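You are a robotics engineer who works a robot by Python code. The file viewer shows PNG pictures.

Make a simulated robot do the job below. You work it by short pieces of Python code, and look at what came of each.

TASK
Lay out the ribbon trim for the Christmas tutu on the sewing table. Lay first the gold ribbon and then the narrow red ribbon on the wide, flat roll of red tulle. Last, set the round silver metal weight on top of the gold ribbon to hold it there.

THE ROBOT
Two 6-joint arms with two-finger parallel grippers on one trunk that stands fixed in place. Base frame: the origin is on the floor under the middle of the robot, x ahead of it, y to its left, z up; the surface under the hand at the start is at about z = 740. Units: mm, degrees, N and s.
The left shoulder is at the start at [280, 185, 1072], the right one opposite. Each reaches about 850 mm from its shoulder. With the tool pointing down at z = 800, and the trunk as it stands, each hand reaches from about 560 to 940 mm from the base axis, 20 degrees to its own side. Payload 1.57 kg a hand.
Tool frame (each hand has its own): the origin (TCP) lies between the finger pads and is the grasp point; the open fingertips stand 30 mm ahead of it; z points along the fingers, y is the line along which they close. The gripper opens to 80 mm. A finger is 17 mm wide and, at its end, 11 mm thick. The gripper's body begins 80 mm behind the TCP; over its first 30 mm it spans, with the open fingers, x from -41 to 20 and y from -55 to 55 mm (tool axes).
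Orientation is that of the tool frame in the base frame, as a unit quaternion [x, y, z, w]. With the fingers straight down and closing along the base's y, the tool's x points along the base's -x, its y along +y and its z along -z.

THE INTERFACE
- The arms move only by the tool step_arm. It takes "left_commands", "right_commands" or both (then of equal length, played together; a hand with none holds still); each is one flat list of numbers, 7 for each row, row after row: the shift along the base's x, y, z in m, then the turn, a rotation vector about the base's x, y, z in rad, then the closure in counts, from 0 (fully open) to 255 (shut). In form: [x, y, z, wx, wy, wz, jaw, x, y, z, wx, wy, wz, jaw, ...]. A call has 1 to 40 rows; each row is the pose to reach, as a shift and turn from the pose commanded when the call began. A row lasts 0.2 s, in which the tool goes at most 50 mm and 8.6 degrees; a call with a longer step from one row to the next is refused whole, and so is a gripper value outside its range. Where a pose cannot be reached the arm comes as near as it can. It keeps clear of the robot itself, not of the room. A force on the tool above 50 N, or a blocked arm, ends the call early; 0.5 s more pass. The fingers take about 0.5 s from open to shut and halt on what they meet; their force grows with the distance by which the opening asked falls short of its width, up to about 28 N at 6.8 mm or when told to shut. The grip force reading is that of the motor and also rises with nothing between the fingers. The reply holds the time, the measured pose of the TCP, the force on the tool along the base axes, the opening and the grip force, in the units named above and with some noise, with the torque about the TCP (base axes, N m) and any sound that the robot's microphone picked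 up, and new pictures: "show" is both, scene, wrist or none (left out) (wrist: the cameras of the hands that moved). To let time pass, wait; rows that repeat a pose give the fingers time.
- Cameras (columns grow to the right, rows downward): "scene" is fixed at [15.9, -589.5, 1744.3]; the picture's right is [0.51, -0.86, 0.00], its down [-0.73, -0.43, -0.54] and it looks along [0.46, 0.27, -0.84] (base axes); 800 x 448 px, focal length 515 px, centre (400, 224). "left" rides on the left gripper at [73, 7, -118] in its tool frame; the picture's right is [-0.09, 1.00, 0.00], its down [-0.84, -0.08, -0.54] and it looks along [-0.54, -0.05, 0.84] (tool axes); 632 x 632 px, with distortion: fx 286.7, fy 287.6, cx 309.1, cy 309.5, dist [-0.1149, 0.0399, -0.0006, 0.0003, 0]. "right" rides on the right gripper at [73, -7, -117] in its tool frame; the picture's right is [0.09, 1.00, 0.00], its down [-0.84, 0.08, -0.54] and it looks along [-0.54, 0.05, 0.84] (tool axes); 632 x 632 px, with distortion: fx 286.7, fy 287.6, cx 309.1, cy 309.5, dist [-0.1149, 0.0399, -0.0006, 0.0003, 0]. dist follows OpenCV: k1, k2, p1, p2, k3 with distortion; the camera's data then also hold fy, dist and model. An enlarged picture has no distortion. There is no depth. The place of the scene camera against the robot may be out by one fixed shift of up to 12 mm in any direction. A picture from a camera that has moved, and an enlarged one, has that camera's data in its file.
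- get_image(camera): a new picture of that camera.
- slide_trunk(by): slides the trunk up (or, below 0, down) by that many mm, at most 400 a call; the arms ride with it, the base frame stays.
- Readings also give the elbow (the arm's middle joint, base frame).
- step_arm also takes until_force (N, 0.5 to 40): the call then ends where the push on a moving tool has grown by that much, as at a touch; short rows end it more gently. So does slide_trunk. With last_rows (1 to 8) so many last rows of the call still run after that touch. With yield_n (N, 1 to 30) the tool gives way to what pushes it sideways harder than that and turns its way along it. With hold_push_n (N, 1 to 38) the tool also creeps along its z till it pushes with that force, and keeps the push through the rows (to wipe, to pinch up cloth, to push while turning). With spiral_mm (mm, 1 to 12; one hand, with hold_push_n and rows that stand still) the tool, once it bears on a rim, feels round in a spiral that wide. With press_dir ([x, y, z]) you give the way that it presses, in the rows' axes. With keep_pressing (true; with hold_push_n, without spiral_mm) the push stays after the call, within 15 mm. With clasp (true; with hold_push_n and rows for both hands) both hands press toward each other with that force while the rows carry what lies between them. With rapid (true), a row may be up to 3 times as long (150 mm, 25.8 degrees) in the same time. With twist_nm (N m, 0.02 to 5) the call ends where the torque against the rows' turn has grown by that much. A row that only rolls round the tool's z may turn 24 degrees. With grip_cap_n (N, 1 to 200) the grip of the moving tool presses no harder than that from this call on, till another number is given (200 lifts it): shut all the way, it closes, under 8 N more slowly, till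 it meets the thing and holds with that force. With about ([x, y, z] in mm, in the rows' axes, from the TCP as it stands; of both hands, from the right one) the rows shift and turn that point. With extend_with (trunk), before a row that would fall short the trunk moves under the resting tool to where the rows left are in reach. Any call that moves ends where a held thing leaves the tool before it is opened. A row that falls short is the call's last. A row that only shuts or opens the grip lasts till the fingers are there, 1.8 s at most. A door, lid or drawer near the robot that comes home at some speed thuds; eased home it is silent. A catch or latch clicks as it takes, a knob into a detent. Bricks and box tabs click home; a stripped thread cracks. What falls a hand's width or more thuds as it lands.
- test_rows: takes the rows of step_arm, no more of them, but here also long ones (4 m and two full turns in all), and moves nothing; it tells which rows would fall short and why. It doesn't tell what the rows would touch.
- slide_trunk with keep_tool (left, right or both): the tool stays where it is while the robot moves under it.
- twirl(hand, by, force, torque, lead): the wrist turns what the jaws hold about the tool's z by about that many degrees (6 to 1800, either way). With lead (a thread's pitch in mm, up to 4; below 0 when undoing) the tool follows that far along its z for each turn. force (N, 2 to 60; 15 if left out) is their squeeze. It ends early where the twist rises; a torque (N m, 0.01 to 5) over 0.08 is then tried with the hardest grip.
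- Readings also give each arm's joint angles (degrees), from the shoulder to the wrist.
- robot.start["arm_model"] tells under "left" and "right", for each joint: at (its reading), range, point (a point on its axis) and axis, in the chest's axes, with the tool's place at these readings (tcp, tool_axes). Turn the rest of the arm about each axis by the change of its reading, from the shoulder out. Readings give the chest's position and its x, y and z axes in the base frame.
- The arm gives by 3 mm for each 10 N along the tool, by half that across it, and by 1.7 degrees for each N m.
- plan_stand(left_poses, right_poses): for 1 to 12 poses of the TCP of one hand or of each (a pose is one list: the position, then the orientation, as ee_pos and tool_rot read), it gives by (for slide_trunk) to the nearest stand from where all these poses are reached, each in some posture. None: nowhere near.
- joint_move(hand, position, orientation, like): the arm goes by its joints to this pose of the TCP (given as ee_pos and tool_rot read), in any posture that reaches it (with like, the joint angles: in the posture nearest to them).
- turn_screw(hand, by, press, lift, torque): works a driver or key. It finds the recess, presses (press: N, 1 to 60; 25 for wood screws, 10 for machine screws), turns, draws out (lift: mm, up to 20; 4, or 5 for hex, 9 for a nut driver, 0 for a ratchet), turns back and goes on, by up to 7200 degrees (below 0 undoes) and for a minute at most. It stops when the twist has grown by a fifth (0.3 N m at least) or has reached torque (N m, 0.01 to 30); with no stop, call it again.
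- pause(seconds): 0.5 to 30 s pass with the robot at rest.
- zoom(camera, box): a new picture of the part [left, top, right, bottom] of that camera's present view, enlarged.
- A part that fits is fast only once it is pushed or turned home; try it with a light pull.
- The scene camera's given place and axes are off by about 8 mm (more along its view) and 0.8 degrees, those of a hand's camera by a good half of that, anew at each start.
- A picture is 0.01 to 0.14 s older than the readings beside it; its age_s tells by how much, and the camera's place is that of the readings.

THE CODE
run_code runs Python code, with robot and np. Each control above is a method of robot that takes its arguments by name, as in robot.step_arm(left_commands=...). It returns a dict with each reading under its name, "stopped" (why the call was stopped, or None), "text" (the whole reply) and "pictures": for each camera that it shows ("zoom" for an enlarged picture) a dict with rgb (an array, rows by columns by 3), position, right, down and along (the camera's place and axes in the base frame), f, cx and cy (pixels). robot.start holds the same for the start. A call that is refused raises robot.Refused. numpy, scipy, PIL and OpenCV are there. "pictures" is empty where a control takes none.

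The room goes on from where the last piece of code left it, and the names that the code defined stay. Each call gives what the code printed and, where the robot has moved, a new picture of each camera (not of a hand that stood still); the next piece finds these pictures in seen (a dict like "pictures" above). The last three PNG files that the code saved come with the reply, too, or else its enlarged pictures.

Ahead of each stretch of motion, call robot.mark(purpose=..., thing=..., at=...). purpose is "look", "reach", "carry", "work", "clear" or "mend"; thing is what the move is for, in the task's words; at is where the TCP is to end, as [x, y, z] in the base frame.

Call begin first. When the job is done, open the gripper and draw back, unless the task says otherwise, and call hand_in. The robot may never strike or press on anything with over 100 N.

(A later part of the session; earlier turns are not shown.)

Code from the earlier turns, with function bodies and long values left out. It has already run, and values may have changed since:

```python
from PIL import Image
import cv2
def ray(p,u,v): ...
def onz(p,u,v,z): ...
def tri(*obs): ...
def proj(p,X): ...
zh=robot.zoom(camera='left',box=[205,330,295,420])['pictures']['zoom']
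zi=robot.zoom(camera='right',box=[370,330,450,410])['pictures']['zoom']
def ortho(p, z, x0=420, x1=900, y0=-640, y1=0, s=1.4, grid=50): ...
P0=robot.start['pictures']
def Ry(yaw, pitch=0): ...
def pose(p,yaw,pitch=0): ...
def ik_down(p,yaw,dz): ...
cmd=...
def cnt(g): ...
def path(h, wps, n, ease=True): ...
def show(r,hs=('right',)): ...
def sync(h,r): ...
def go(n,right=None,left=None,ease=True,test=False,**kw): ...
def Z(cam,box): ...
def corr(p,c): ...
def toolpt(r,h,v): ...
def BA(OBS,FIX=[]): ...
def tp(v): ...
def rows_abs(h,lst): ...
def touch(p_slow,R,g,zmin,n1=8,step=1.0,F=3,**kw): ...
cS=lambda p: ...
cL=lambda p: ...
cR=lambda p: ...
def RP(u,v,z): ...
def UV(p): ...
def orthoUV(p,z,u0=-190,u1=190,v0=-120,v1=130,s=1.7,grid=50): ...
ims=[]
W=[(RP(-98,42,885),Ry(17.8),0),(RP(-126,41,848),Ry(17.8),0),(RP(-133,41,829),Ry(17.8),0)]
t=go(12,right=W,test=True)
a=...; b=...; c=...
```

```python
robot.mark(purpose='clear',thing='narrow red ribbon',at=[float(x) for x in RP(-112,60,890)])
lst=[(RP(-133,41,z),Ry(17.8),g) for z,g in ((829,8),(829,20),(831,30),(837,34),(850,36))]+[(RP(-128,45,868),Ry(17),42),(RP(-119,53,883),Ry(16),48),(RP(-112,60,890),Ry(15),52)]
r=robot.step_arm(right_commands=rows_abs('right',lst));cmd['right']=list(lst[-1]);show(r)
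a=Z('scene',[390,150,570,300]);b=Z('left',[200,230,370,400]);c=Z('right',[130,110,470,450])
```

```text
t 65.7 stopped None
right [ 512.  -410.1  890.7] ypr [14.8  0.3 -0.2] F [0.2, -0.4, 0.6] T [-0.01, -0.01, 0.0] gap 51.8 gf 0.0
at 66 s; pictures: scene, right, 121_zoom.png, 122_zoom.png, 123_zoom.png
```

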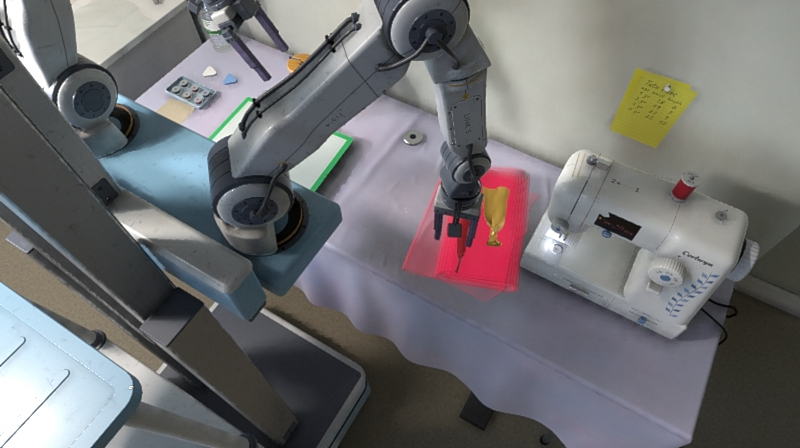

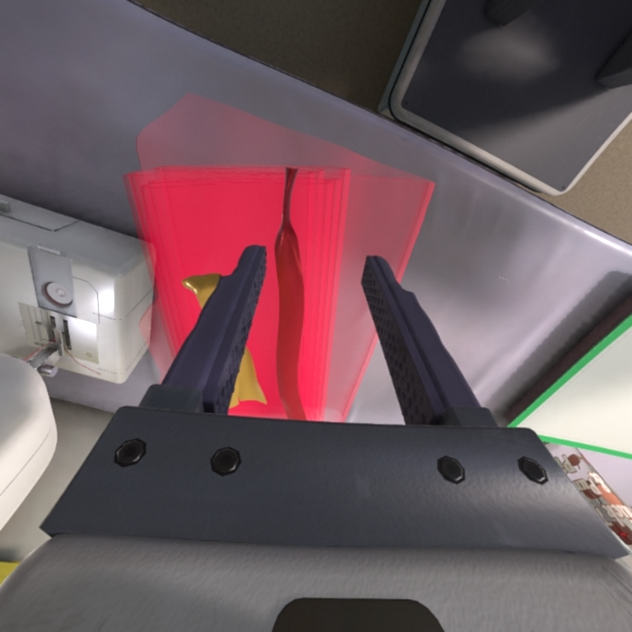

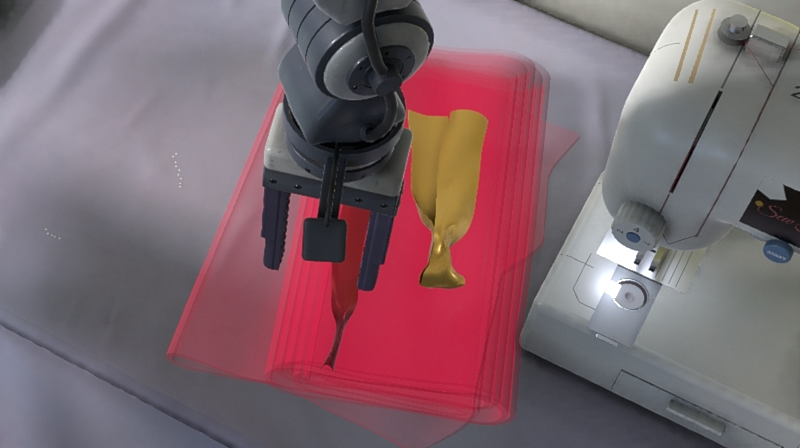

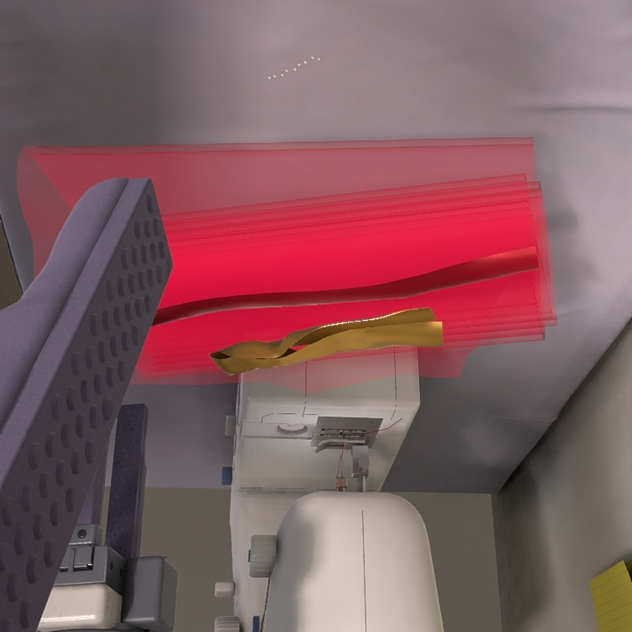

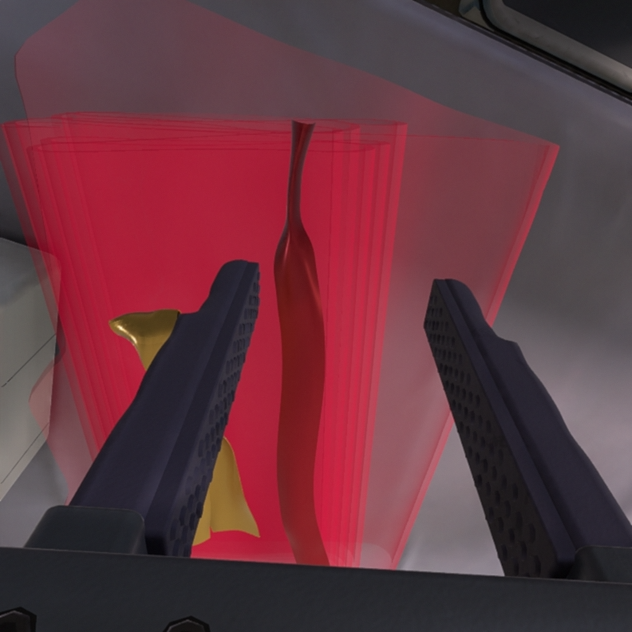

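```python
print('wall foot',onz(cL(zh),300,578,740),onz(cR(zi),150,560,740))
W=[([660,-275,885],Ry(12),66),([775,-178,850],Ry(10),70),([797.6,-158.4,812],Ry(10),70)]
t=go(14,right=W,test=True)
if 'every row' in t['text']:
    robot.mark(purpose='reach',thing='round silver metal weight',at=[797.6,-158.4,771])
    r=go(14,right=W)
    a=Z('scene',[390,150,570,300]);c=Z('right',[210,160,420,370])
    Image.fromarray(a['rgb']).save('o1.png');Image.fromarray(c['rgb']).save('o2.png')
    Image.fromarray(ortho(cR(c),748,750,850,-210,-110,s=6,grid=10)).save('o3.png')
```

```text
wall foot [ 898.1 -168.9  740. ] [ 897.2 -179.2  740. ]
every row is in reach
t 68.9 stopped None
right [ 799.2 -159.1  811.6] ypr [10.  0.  0.] F [-0.7, -0.2, 0.0] T [0.0, 0.02, 0.01] gap 70.7 gf 0.0
at 69 s; pictures: scene, right, o1.png, o2.png, o3.png
```

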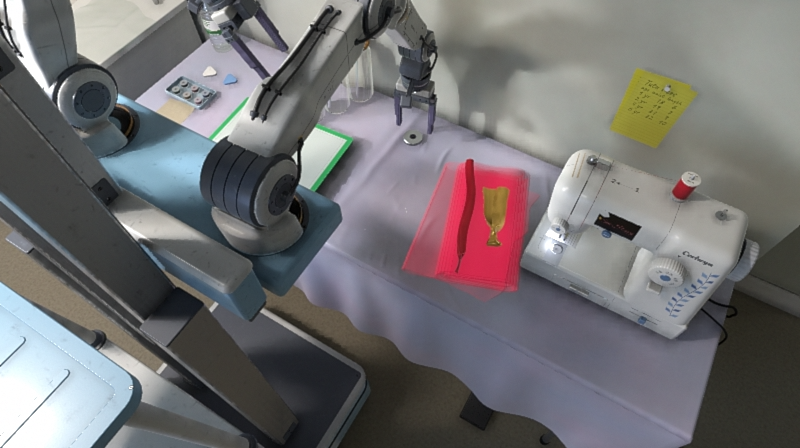

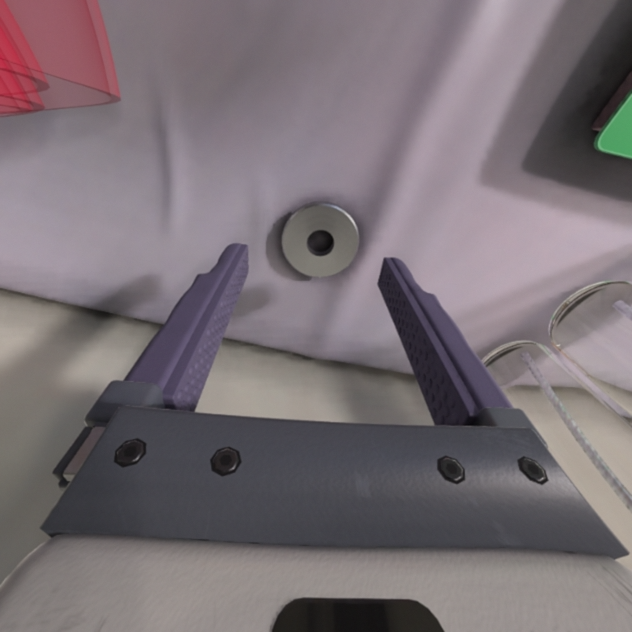

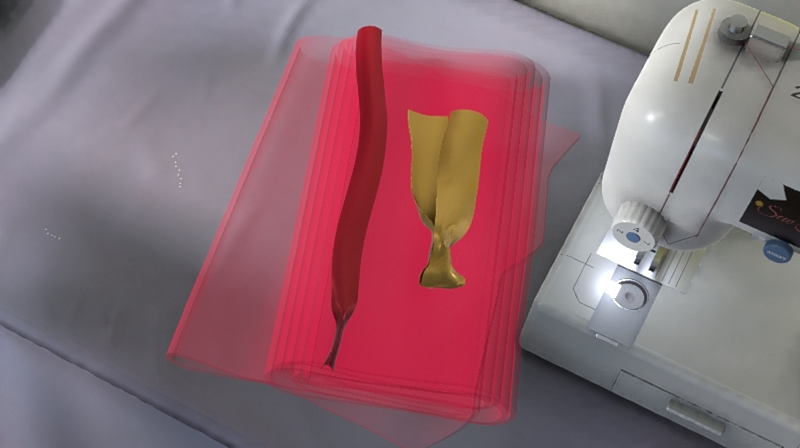

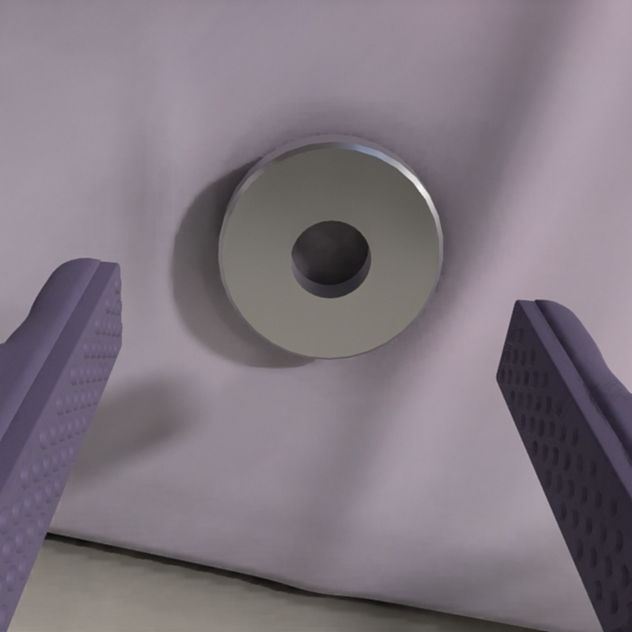

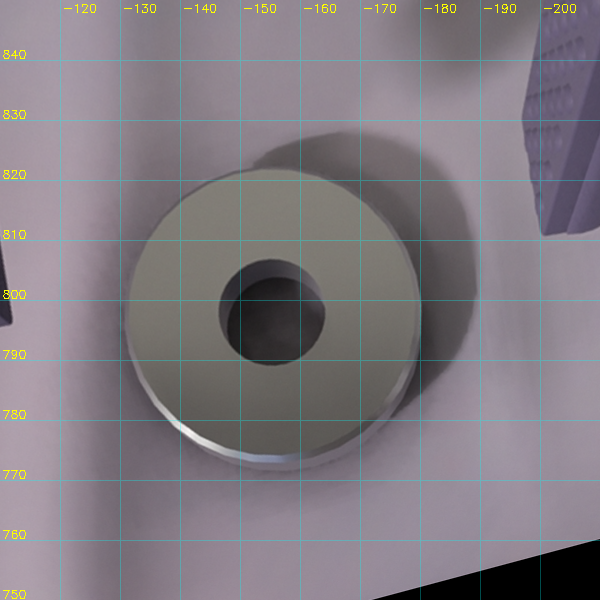

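```python
S6=a
robot.mark(purpose='reach',thing='round silver metal weight',at=[797.6,-155.6,771.3])
r=go(7,right=[([797.6,-155.6,771.3],Ry(10),64)],until_force=5)
r=robot.step_arm(right_commands=[0,0,0,0,0,0,255],grip_cap_n=18);show(r);cmd['right'][2]=0
c=Z('right',[210,160,420,370]);a=Z('scene',[370,100,460,160])
Image.fromarray(c['rgb']).save('o1.png');Image.fromarray(a['rgb']).save('o2.png');Image.fromarray(orthoUV(cS(S6),801,s=2.2,grid=25)).save('o3.png')
```

```text
t 71.1 stopped None
right [ 797.3 -154.4  771.3] ypr [10.1  0.1  0. ] F [-0.5, -0.4, 0.1] T [-0.03, -0.03, 0.0] gap 64.5 gf 0.1
t 72.0 stopped None
right [ 795.7 -155.3  770.1] ypr [10.1  0.1  0. ] F [0.4, 0.1, -1.2] T [-0.02, -0.02, 0.04] gap 48.8 gf 15.5
at 72 s; pictures: scene, right, o1.png, o2.png, o3.png
```

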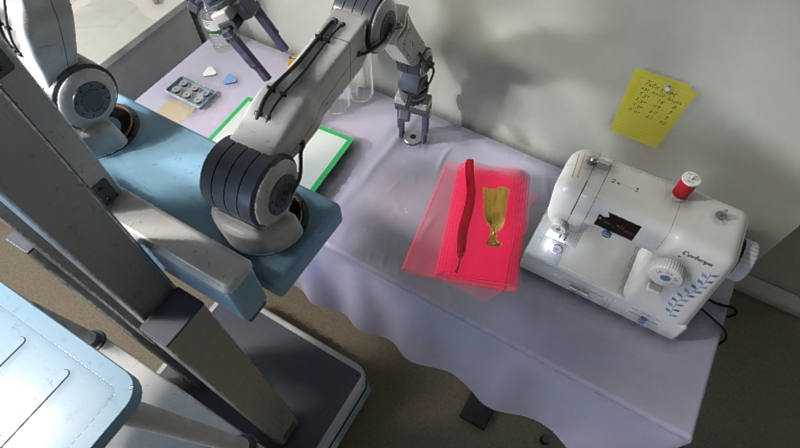

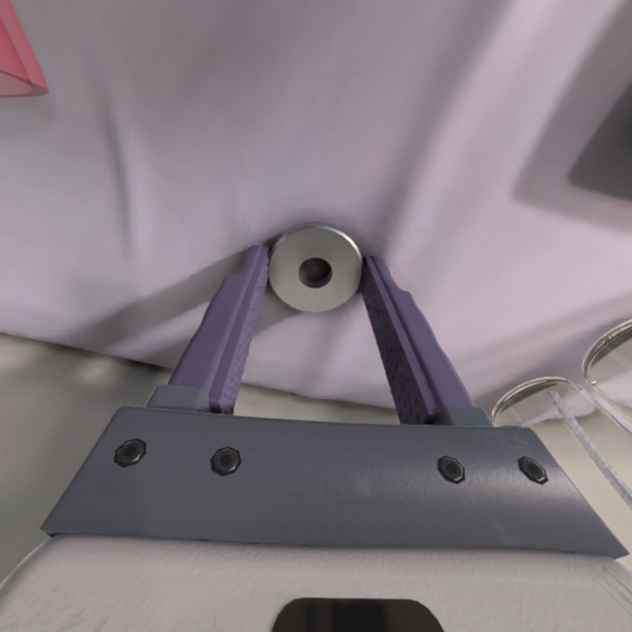

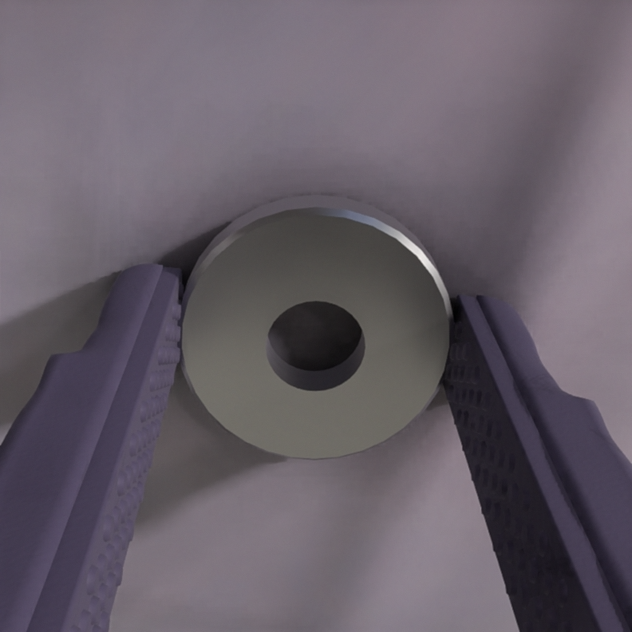

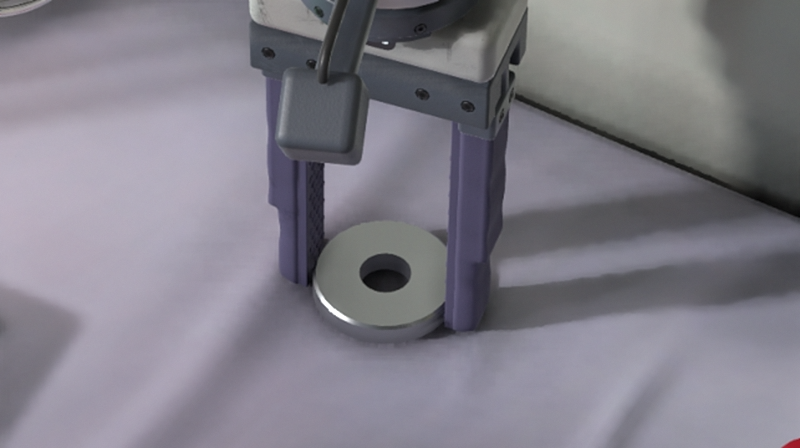

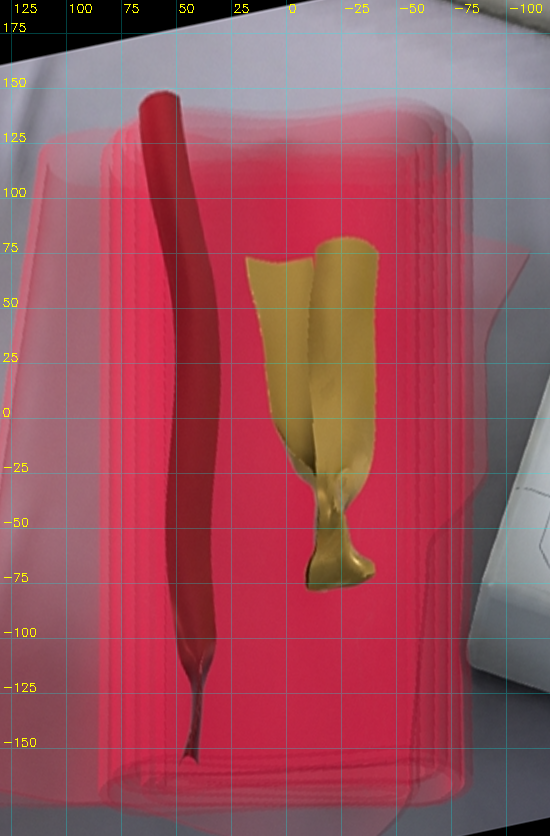

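```python
W=[([795,-163,815],Ry(10),0),([762,-240,868],Ry(12),0),([690,-400,872],Ry(16),0),(RP(28,-16,852),Ry(17),0)]
t=go(17,right=W,test=True)
if 'every row' in t['text']:
    robot.mark(purpose='carry',thing='round silver metal weight',at=[float(x) for x in RP(28,-16,818)])
    r=go(17,right=W,grip_cap_n=22)
    c=Z('right',[170,130,470,430]);a=Z('scene',[420,150,560,270]);b=Z('left',[250,260,350,360])
```

```text
every row is in reach
t 75.9 stopped None
right [ 669.5 -439.2  851.7] ypr [16.9 -0.   0.1] F [1.1, -0.7, -1.5] T [0.02, -0.01, 0.0] gap 48.5 gf 21.7
at 76 s; pictures: scene, right, 137_zoom.png, 138_zoom.png, 139_zoom.png
```

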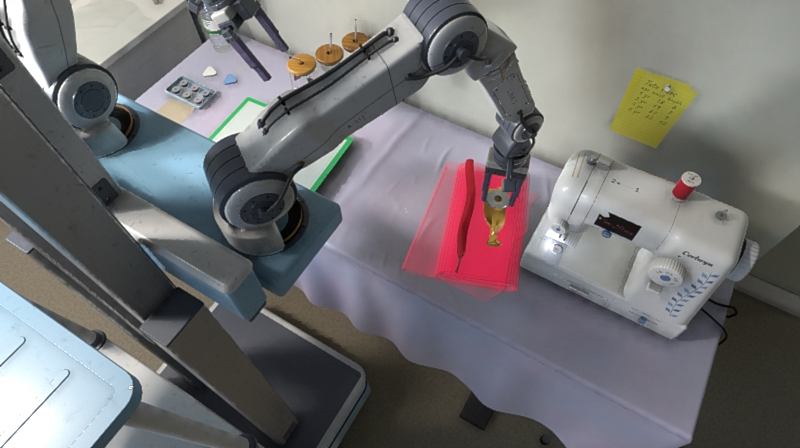

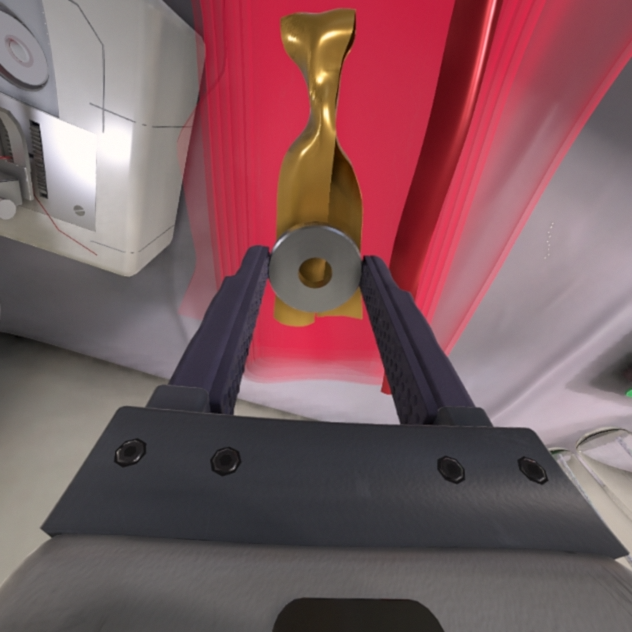

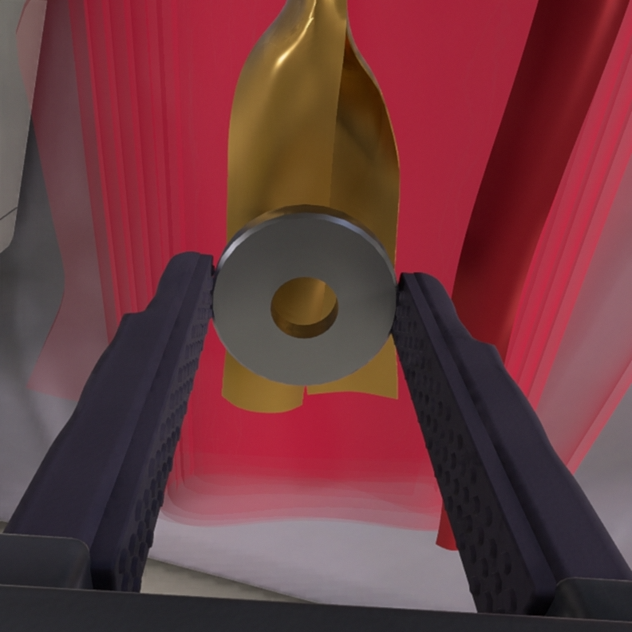

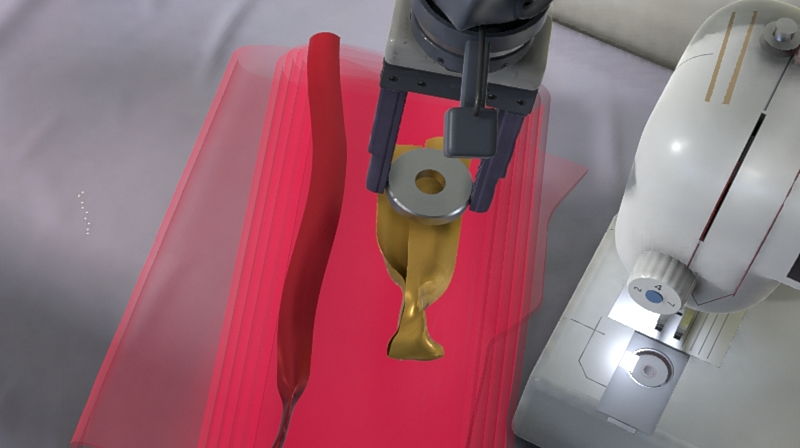

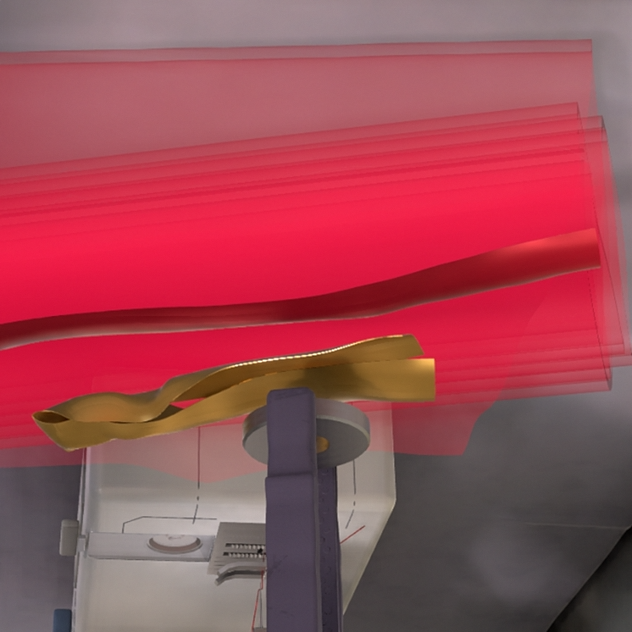

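```python
r=touch(RP(28,-16,830),Ry(17),0,804,n1=5,step=1.5,F=1.6)
c=Z('right',[170,130,470,430]);a=Z('scene',[420,150,560,270]);b=Z('left',[250,260,350,360])
```

```text
t 80.6 stopped None
right [ 670.  -439.   805.1] ypr [16.9 -0.   0.1] F [0.5, -0.7, -0.2] T [0.02, 0.05, 0.01] gap 48.5 gf 22.1
at 81 s; pictures: scene, right, 142_zoom.png, 143_zoom.png, 144_zoom.png
```

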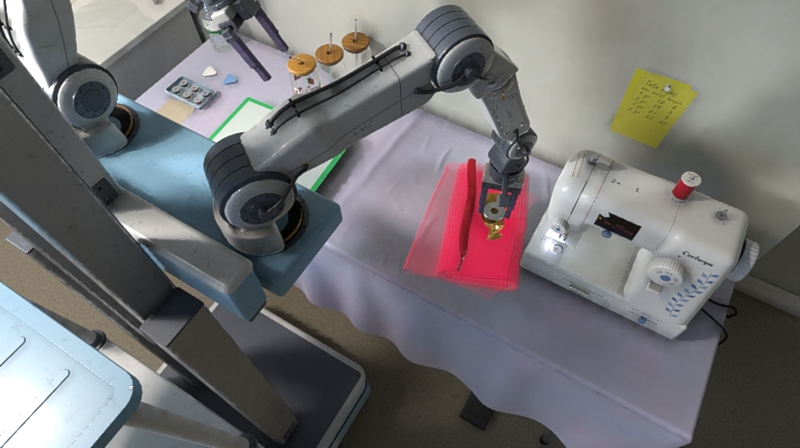

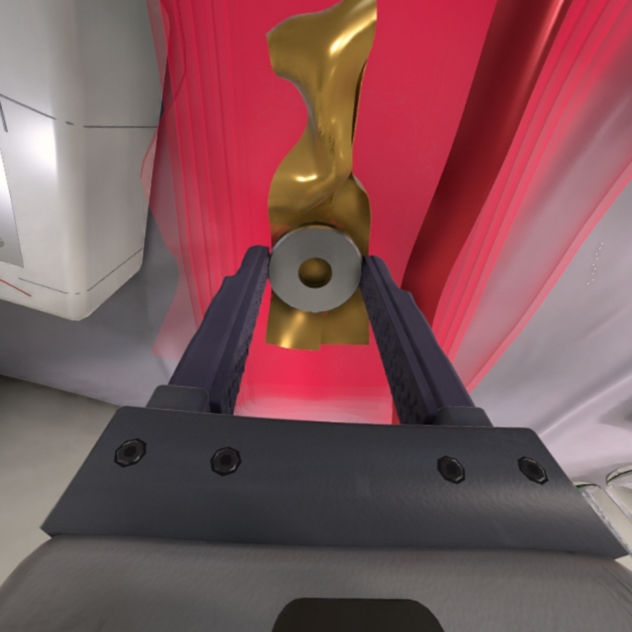

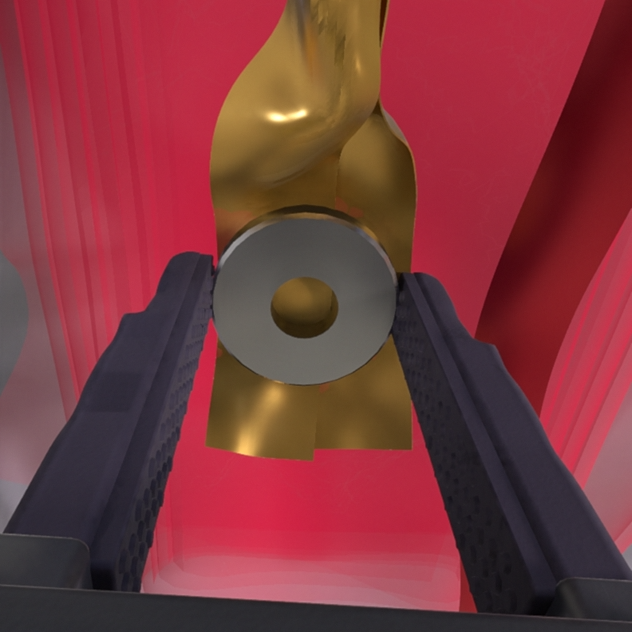

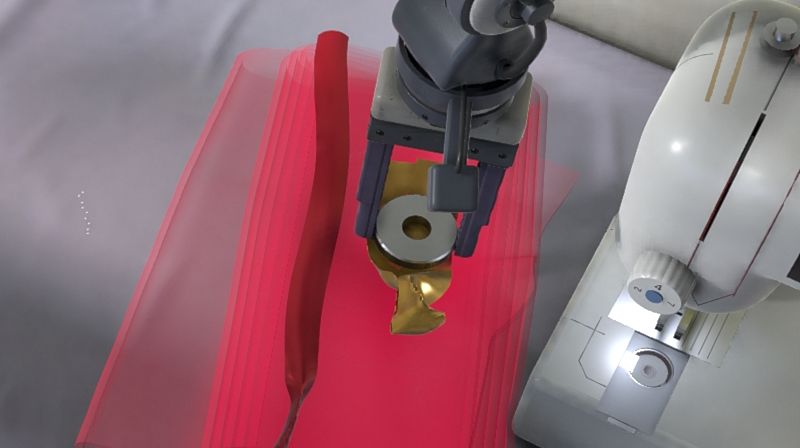

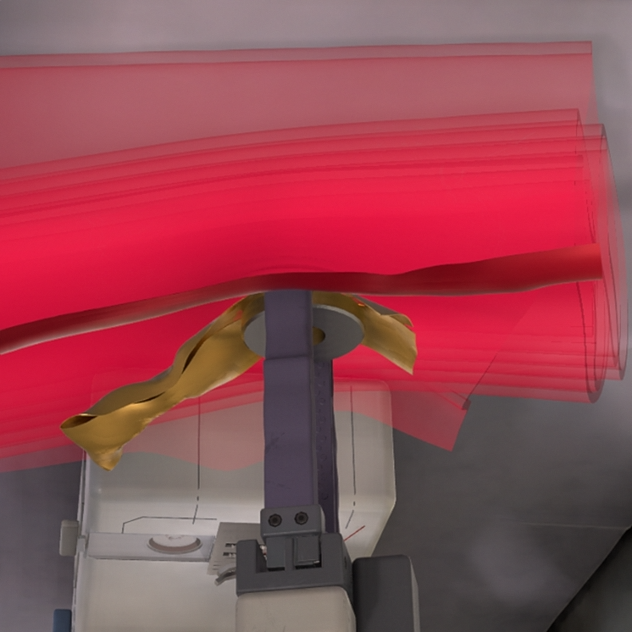

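```python
r=robot.pause(seconds=0.8);show(r)
```

```text
t 81.4 stopped None
right [ 670.2 -439.1  804.9] ypr [16.9 -0.   0.1] F [0.0, 0.3, 0.6] T [-0.05, 0.01, -0.02] gap 48.5 gf 21.7
at 81 s; pictures: scene
```

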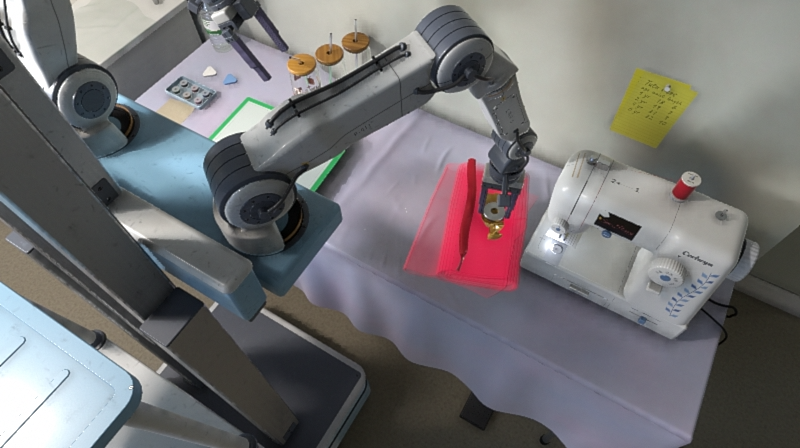

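```python
end=RP(-25,45,975)
robot.mark(purpose='clear',thing='round silver metal weight',at=[float(x) for x in end])
lst=[(RP(28,-16,z),Ry(17),g) for z,g in ((805,50),(806,55),(807,57),(808,57),(812,57),(820,57),(832,57),(848,58),(868,62))]
lst+=[(RP(24,-11,894),Ry(17),68),(RP(13,2,922),Ry(17),75),(RP(-3,20,948),Ry(17),80),(RP(-17,36,966),Ry(17),80),(end,Ry(17),80)]
r=robot.step_arm(right_commands=rows_abs('right',lst));cmd['right']=list(lst[-1]);show(r)
c=Z('right',[110,50,430,370]);a=Z('scene',[390,150,570,300]);b=Z('left',[220,240,360,380])
```

```text
t 84.7 stopped None
right [ 599.8 -398.8  975.1] ypr [16.8 -0.1  0.2] F [0.2, 0.8, 0.9] T [0.03, 0.02, 0.01] gap 79.9 gf 0.1
at 85 s; pictures: scene, right, 149_zoom.png, 150_zoom.png, 151_zoom.png
```

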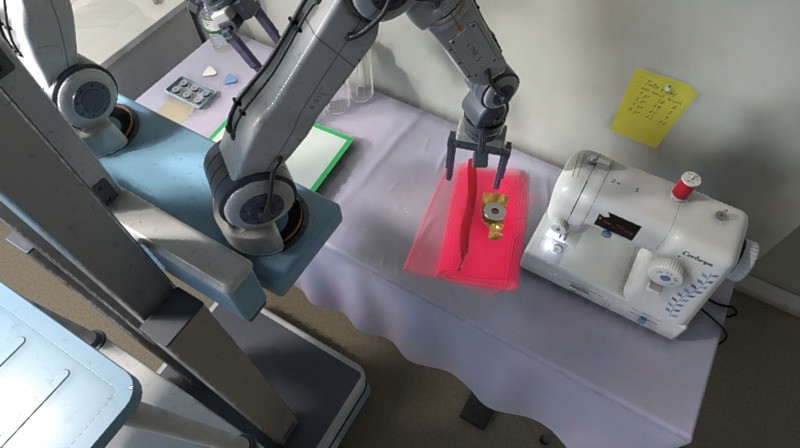

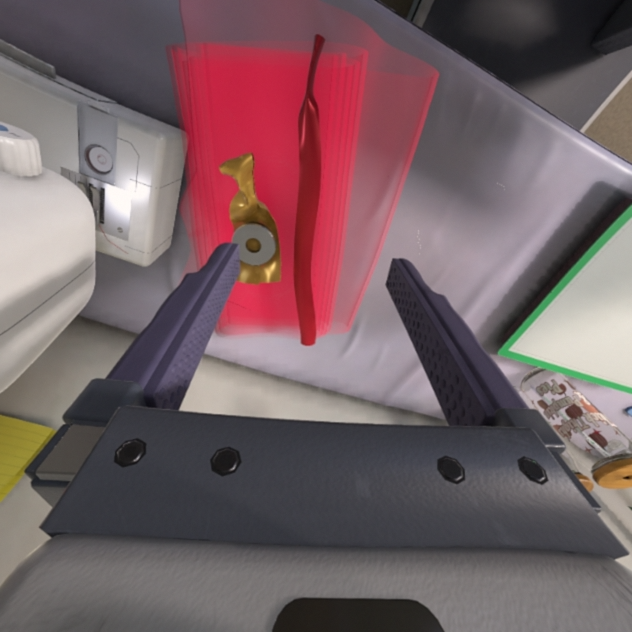

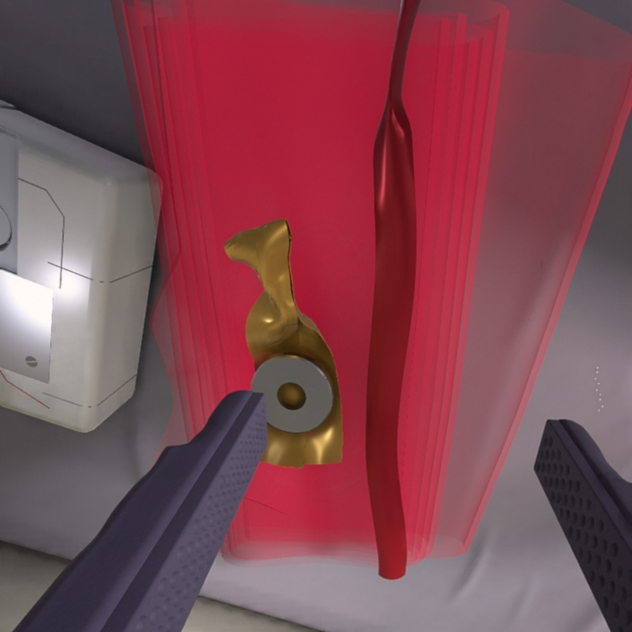

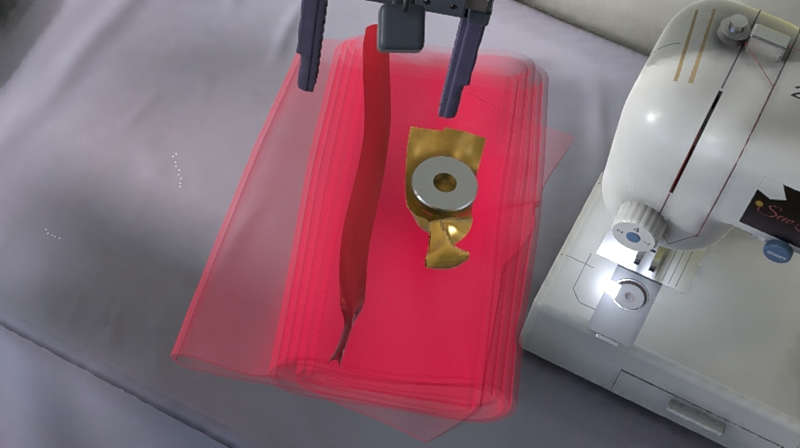

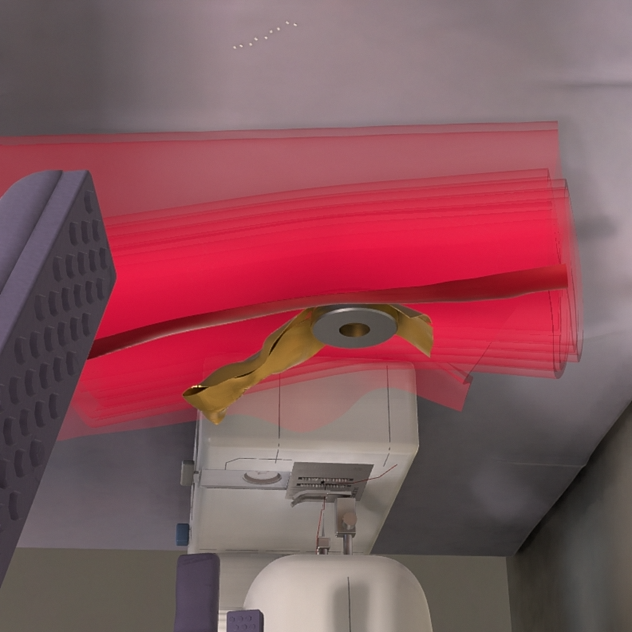

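```python
print('weight',UV(tri((cS(a),445,182),(cL(b),354,330),(cR(c),291,396))[0]))
print('red far',UV(tri((cS(a),374,25),(cL(b),566,277),(cR(c),392,579))[0]))
print('gold fold',UV(tri((cS(a),425,266),(cL(b),183,393),(cR(c),287,220))[0]))
r=robot.pause(seconds=3)
a2=Z('scene',[390,150,570,300]);s=robot.get_image(camera='scene')['pictures']['scene']
d=cv2.absdiff(cv2.GaussianBlur(a['rgb'],(5,5),0),cv2.GaussianBlur(a2['rgb'],(5,5),0));print('changed px',(d.max(2)>25).sum())
Image.fromarray(a2['rgb']).save('o1.png')
Image.fromarray(np.clip(cv2.absdiff(s['rgb'],P0['scene']['rgb']).astype(int)*3,0,255).astype(np.uint8)).save('o2.png')
```

```text
weight [ 27.9 -17.8 781.3]
red far [147.9  54.1 804.9]
gold fold [-68.7 -10.5 813.5]
changed px 6
at 88 s; pictures: scene, o1.png, o2.png
```

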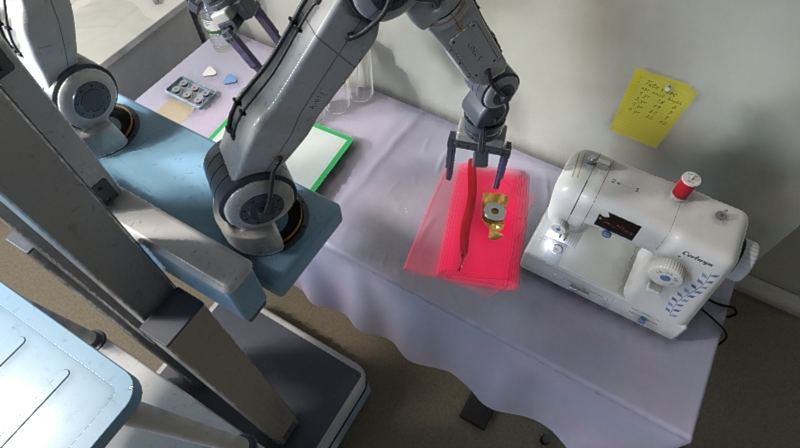

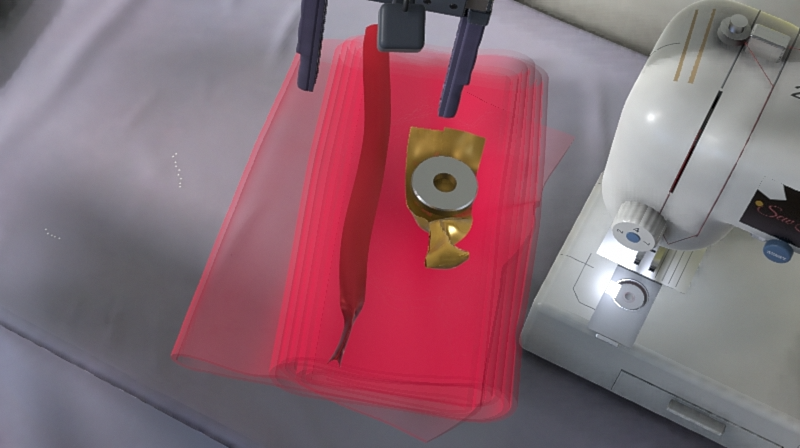

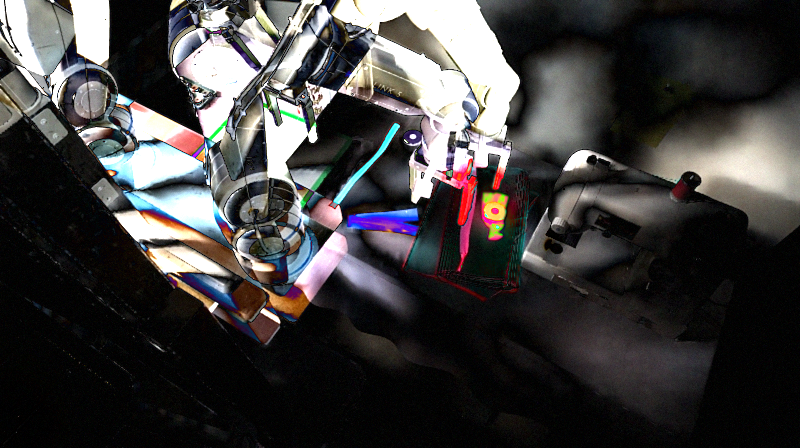

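Request:
hand_in()

```text
Handed in.
```

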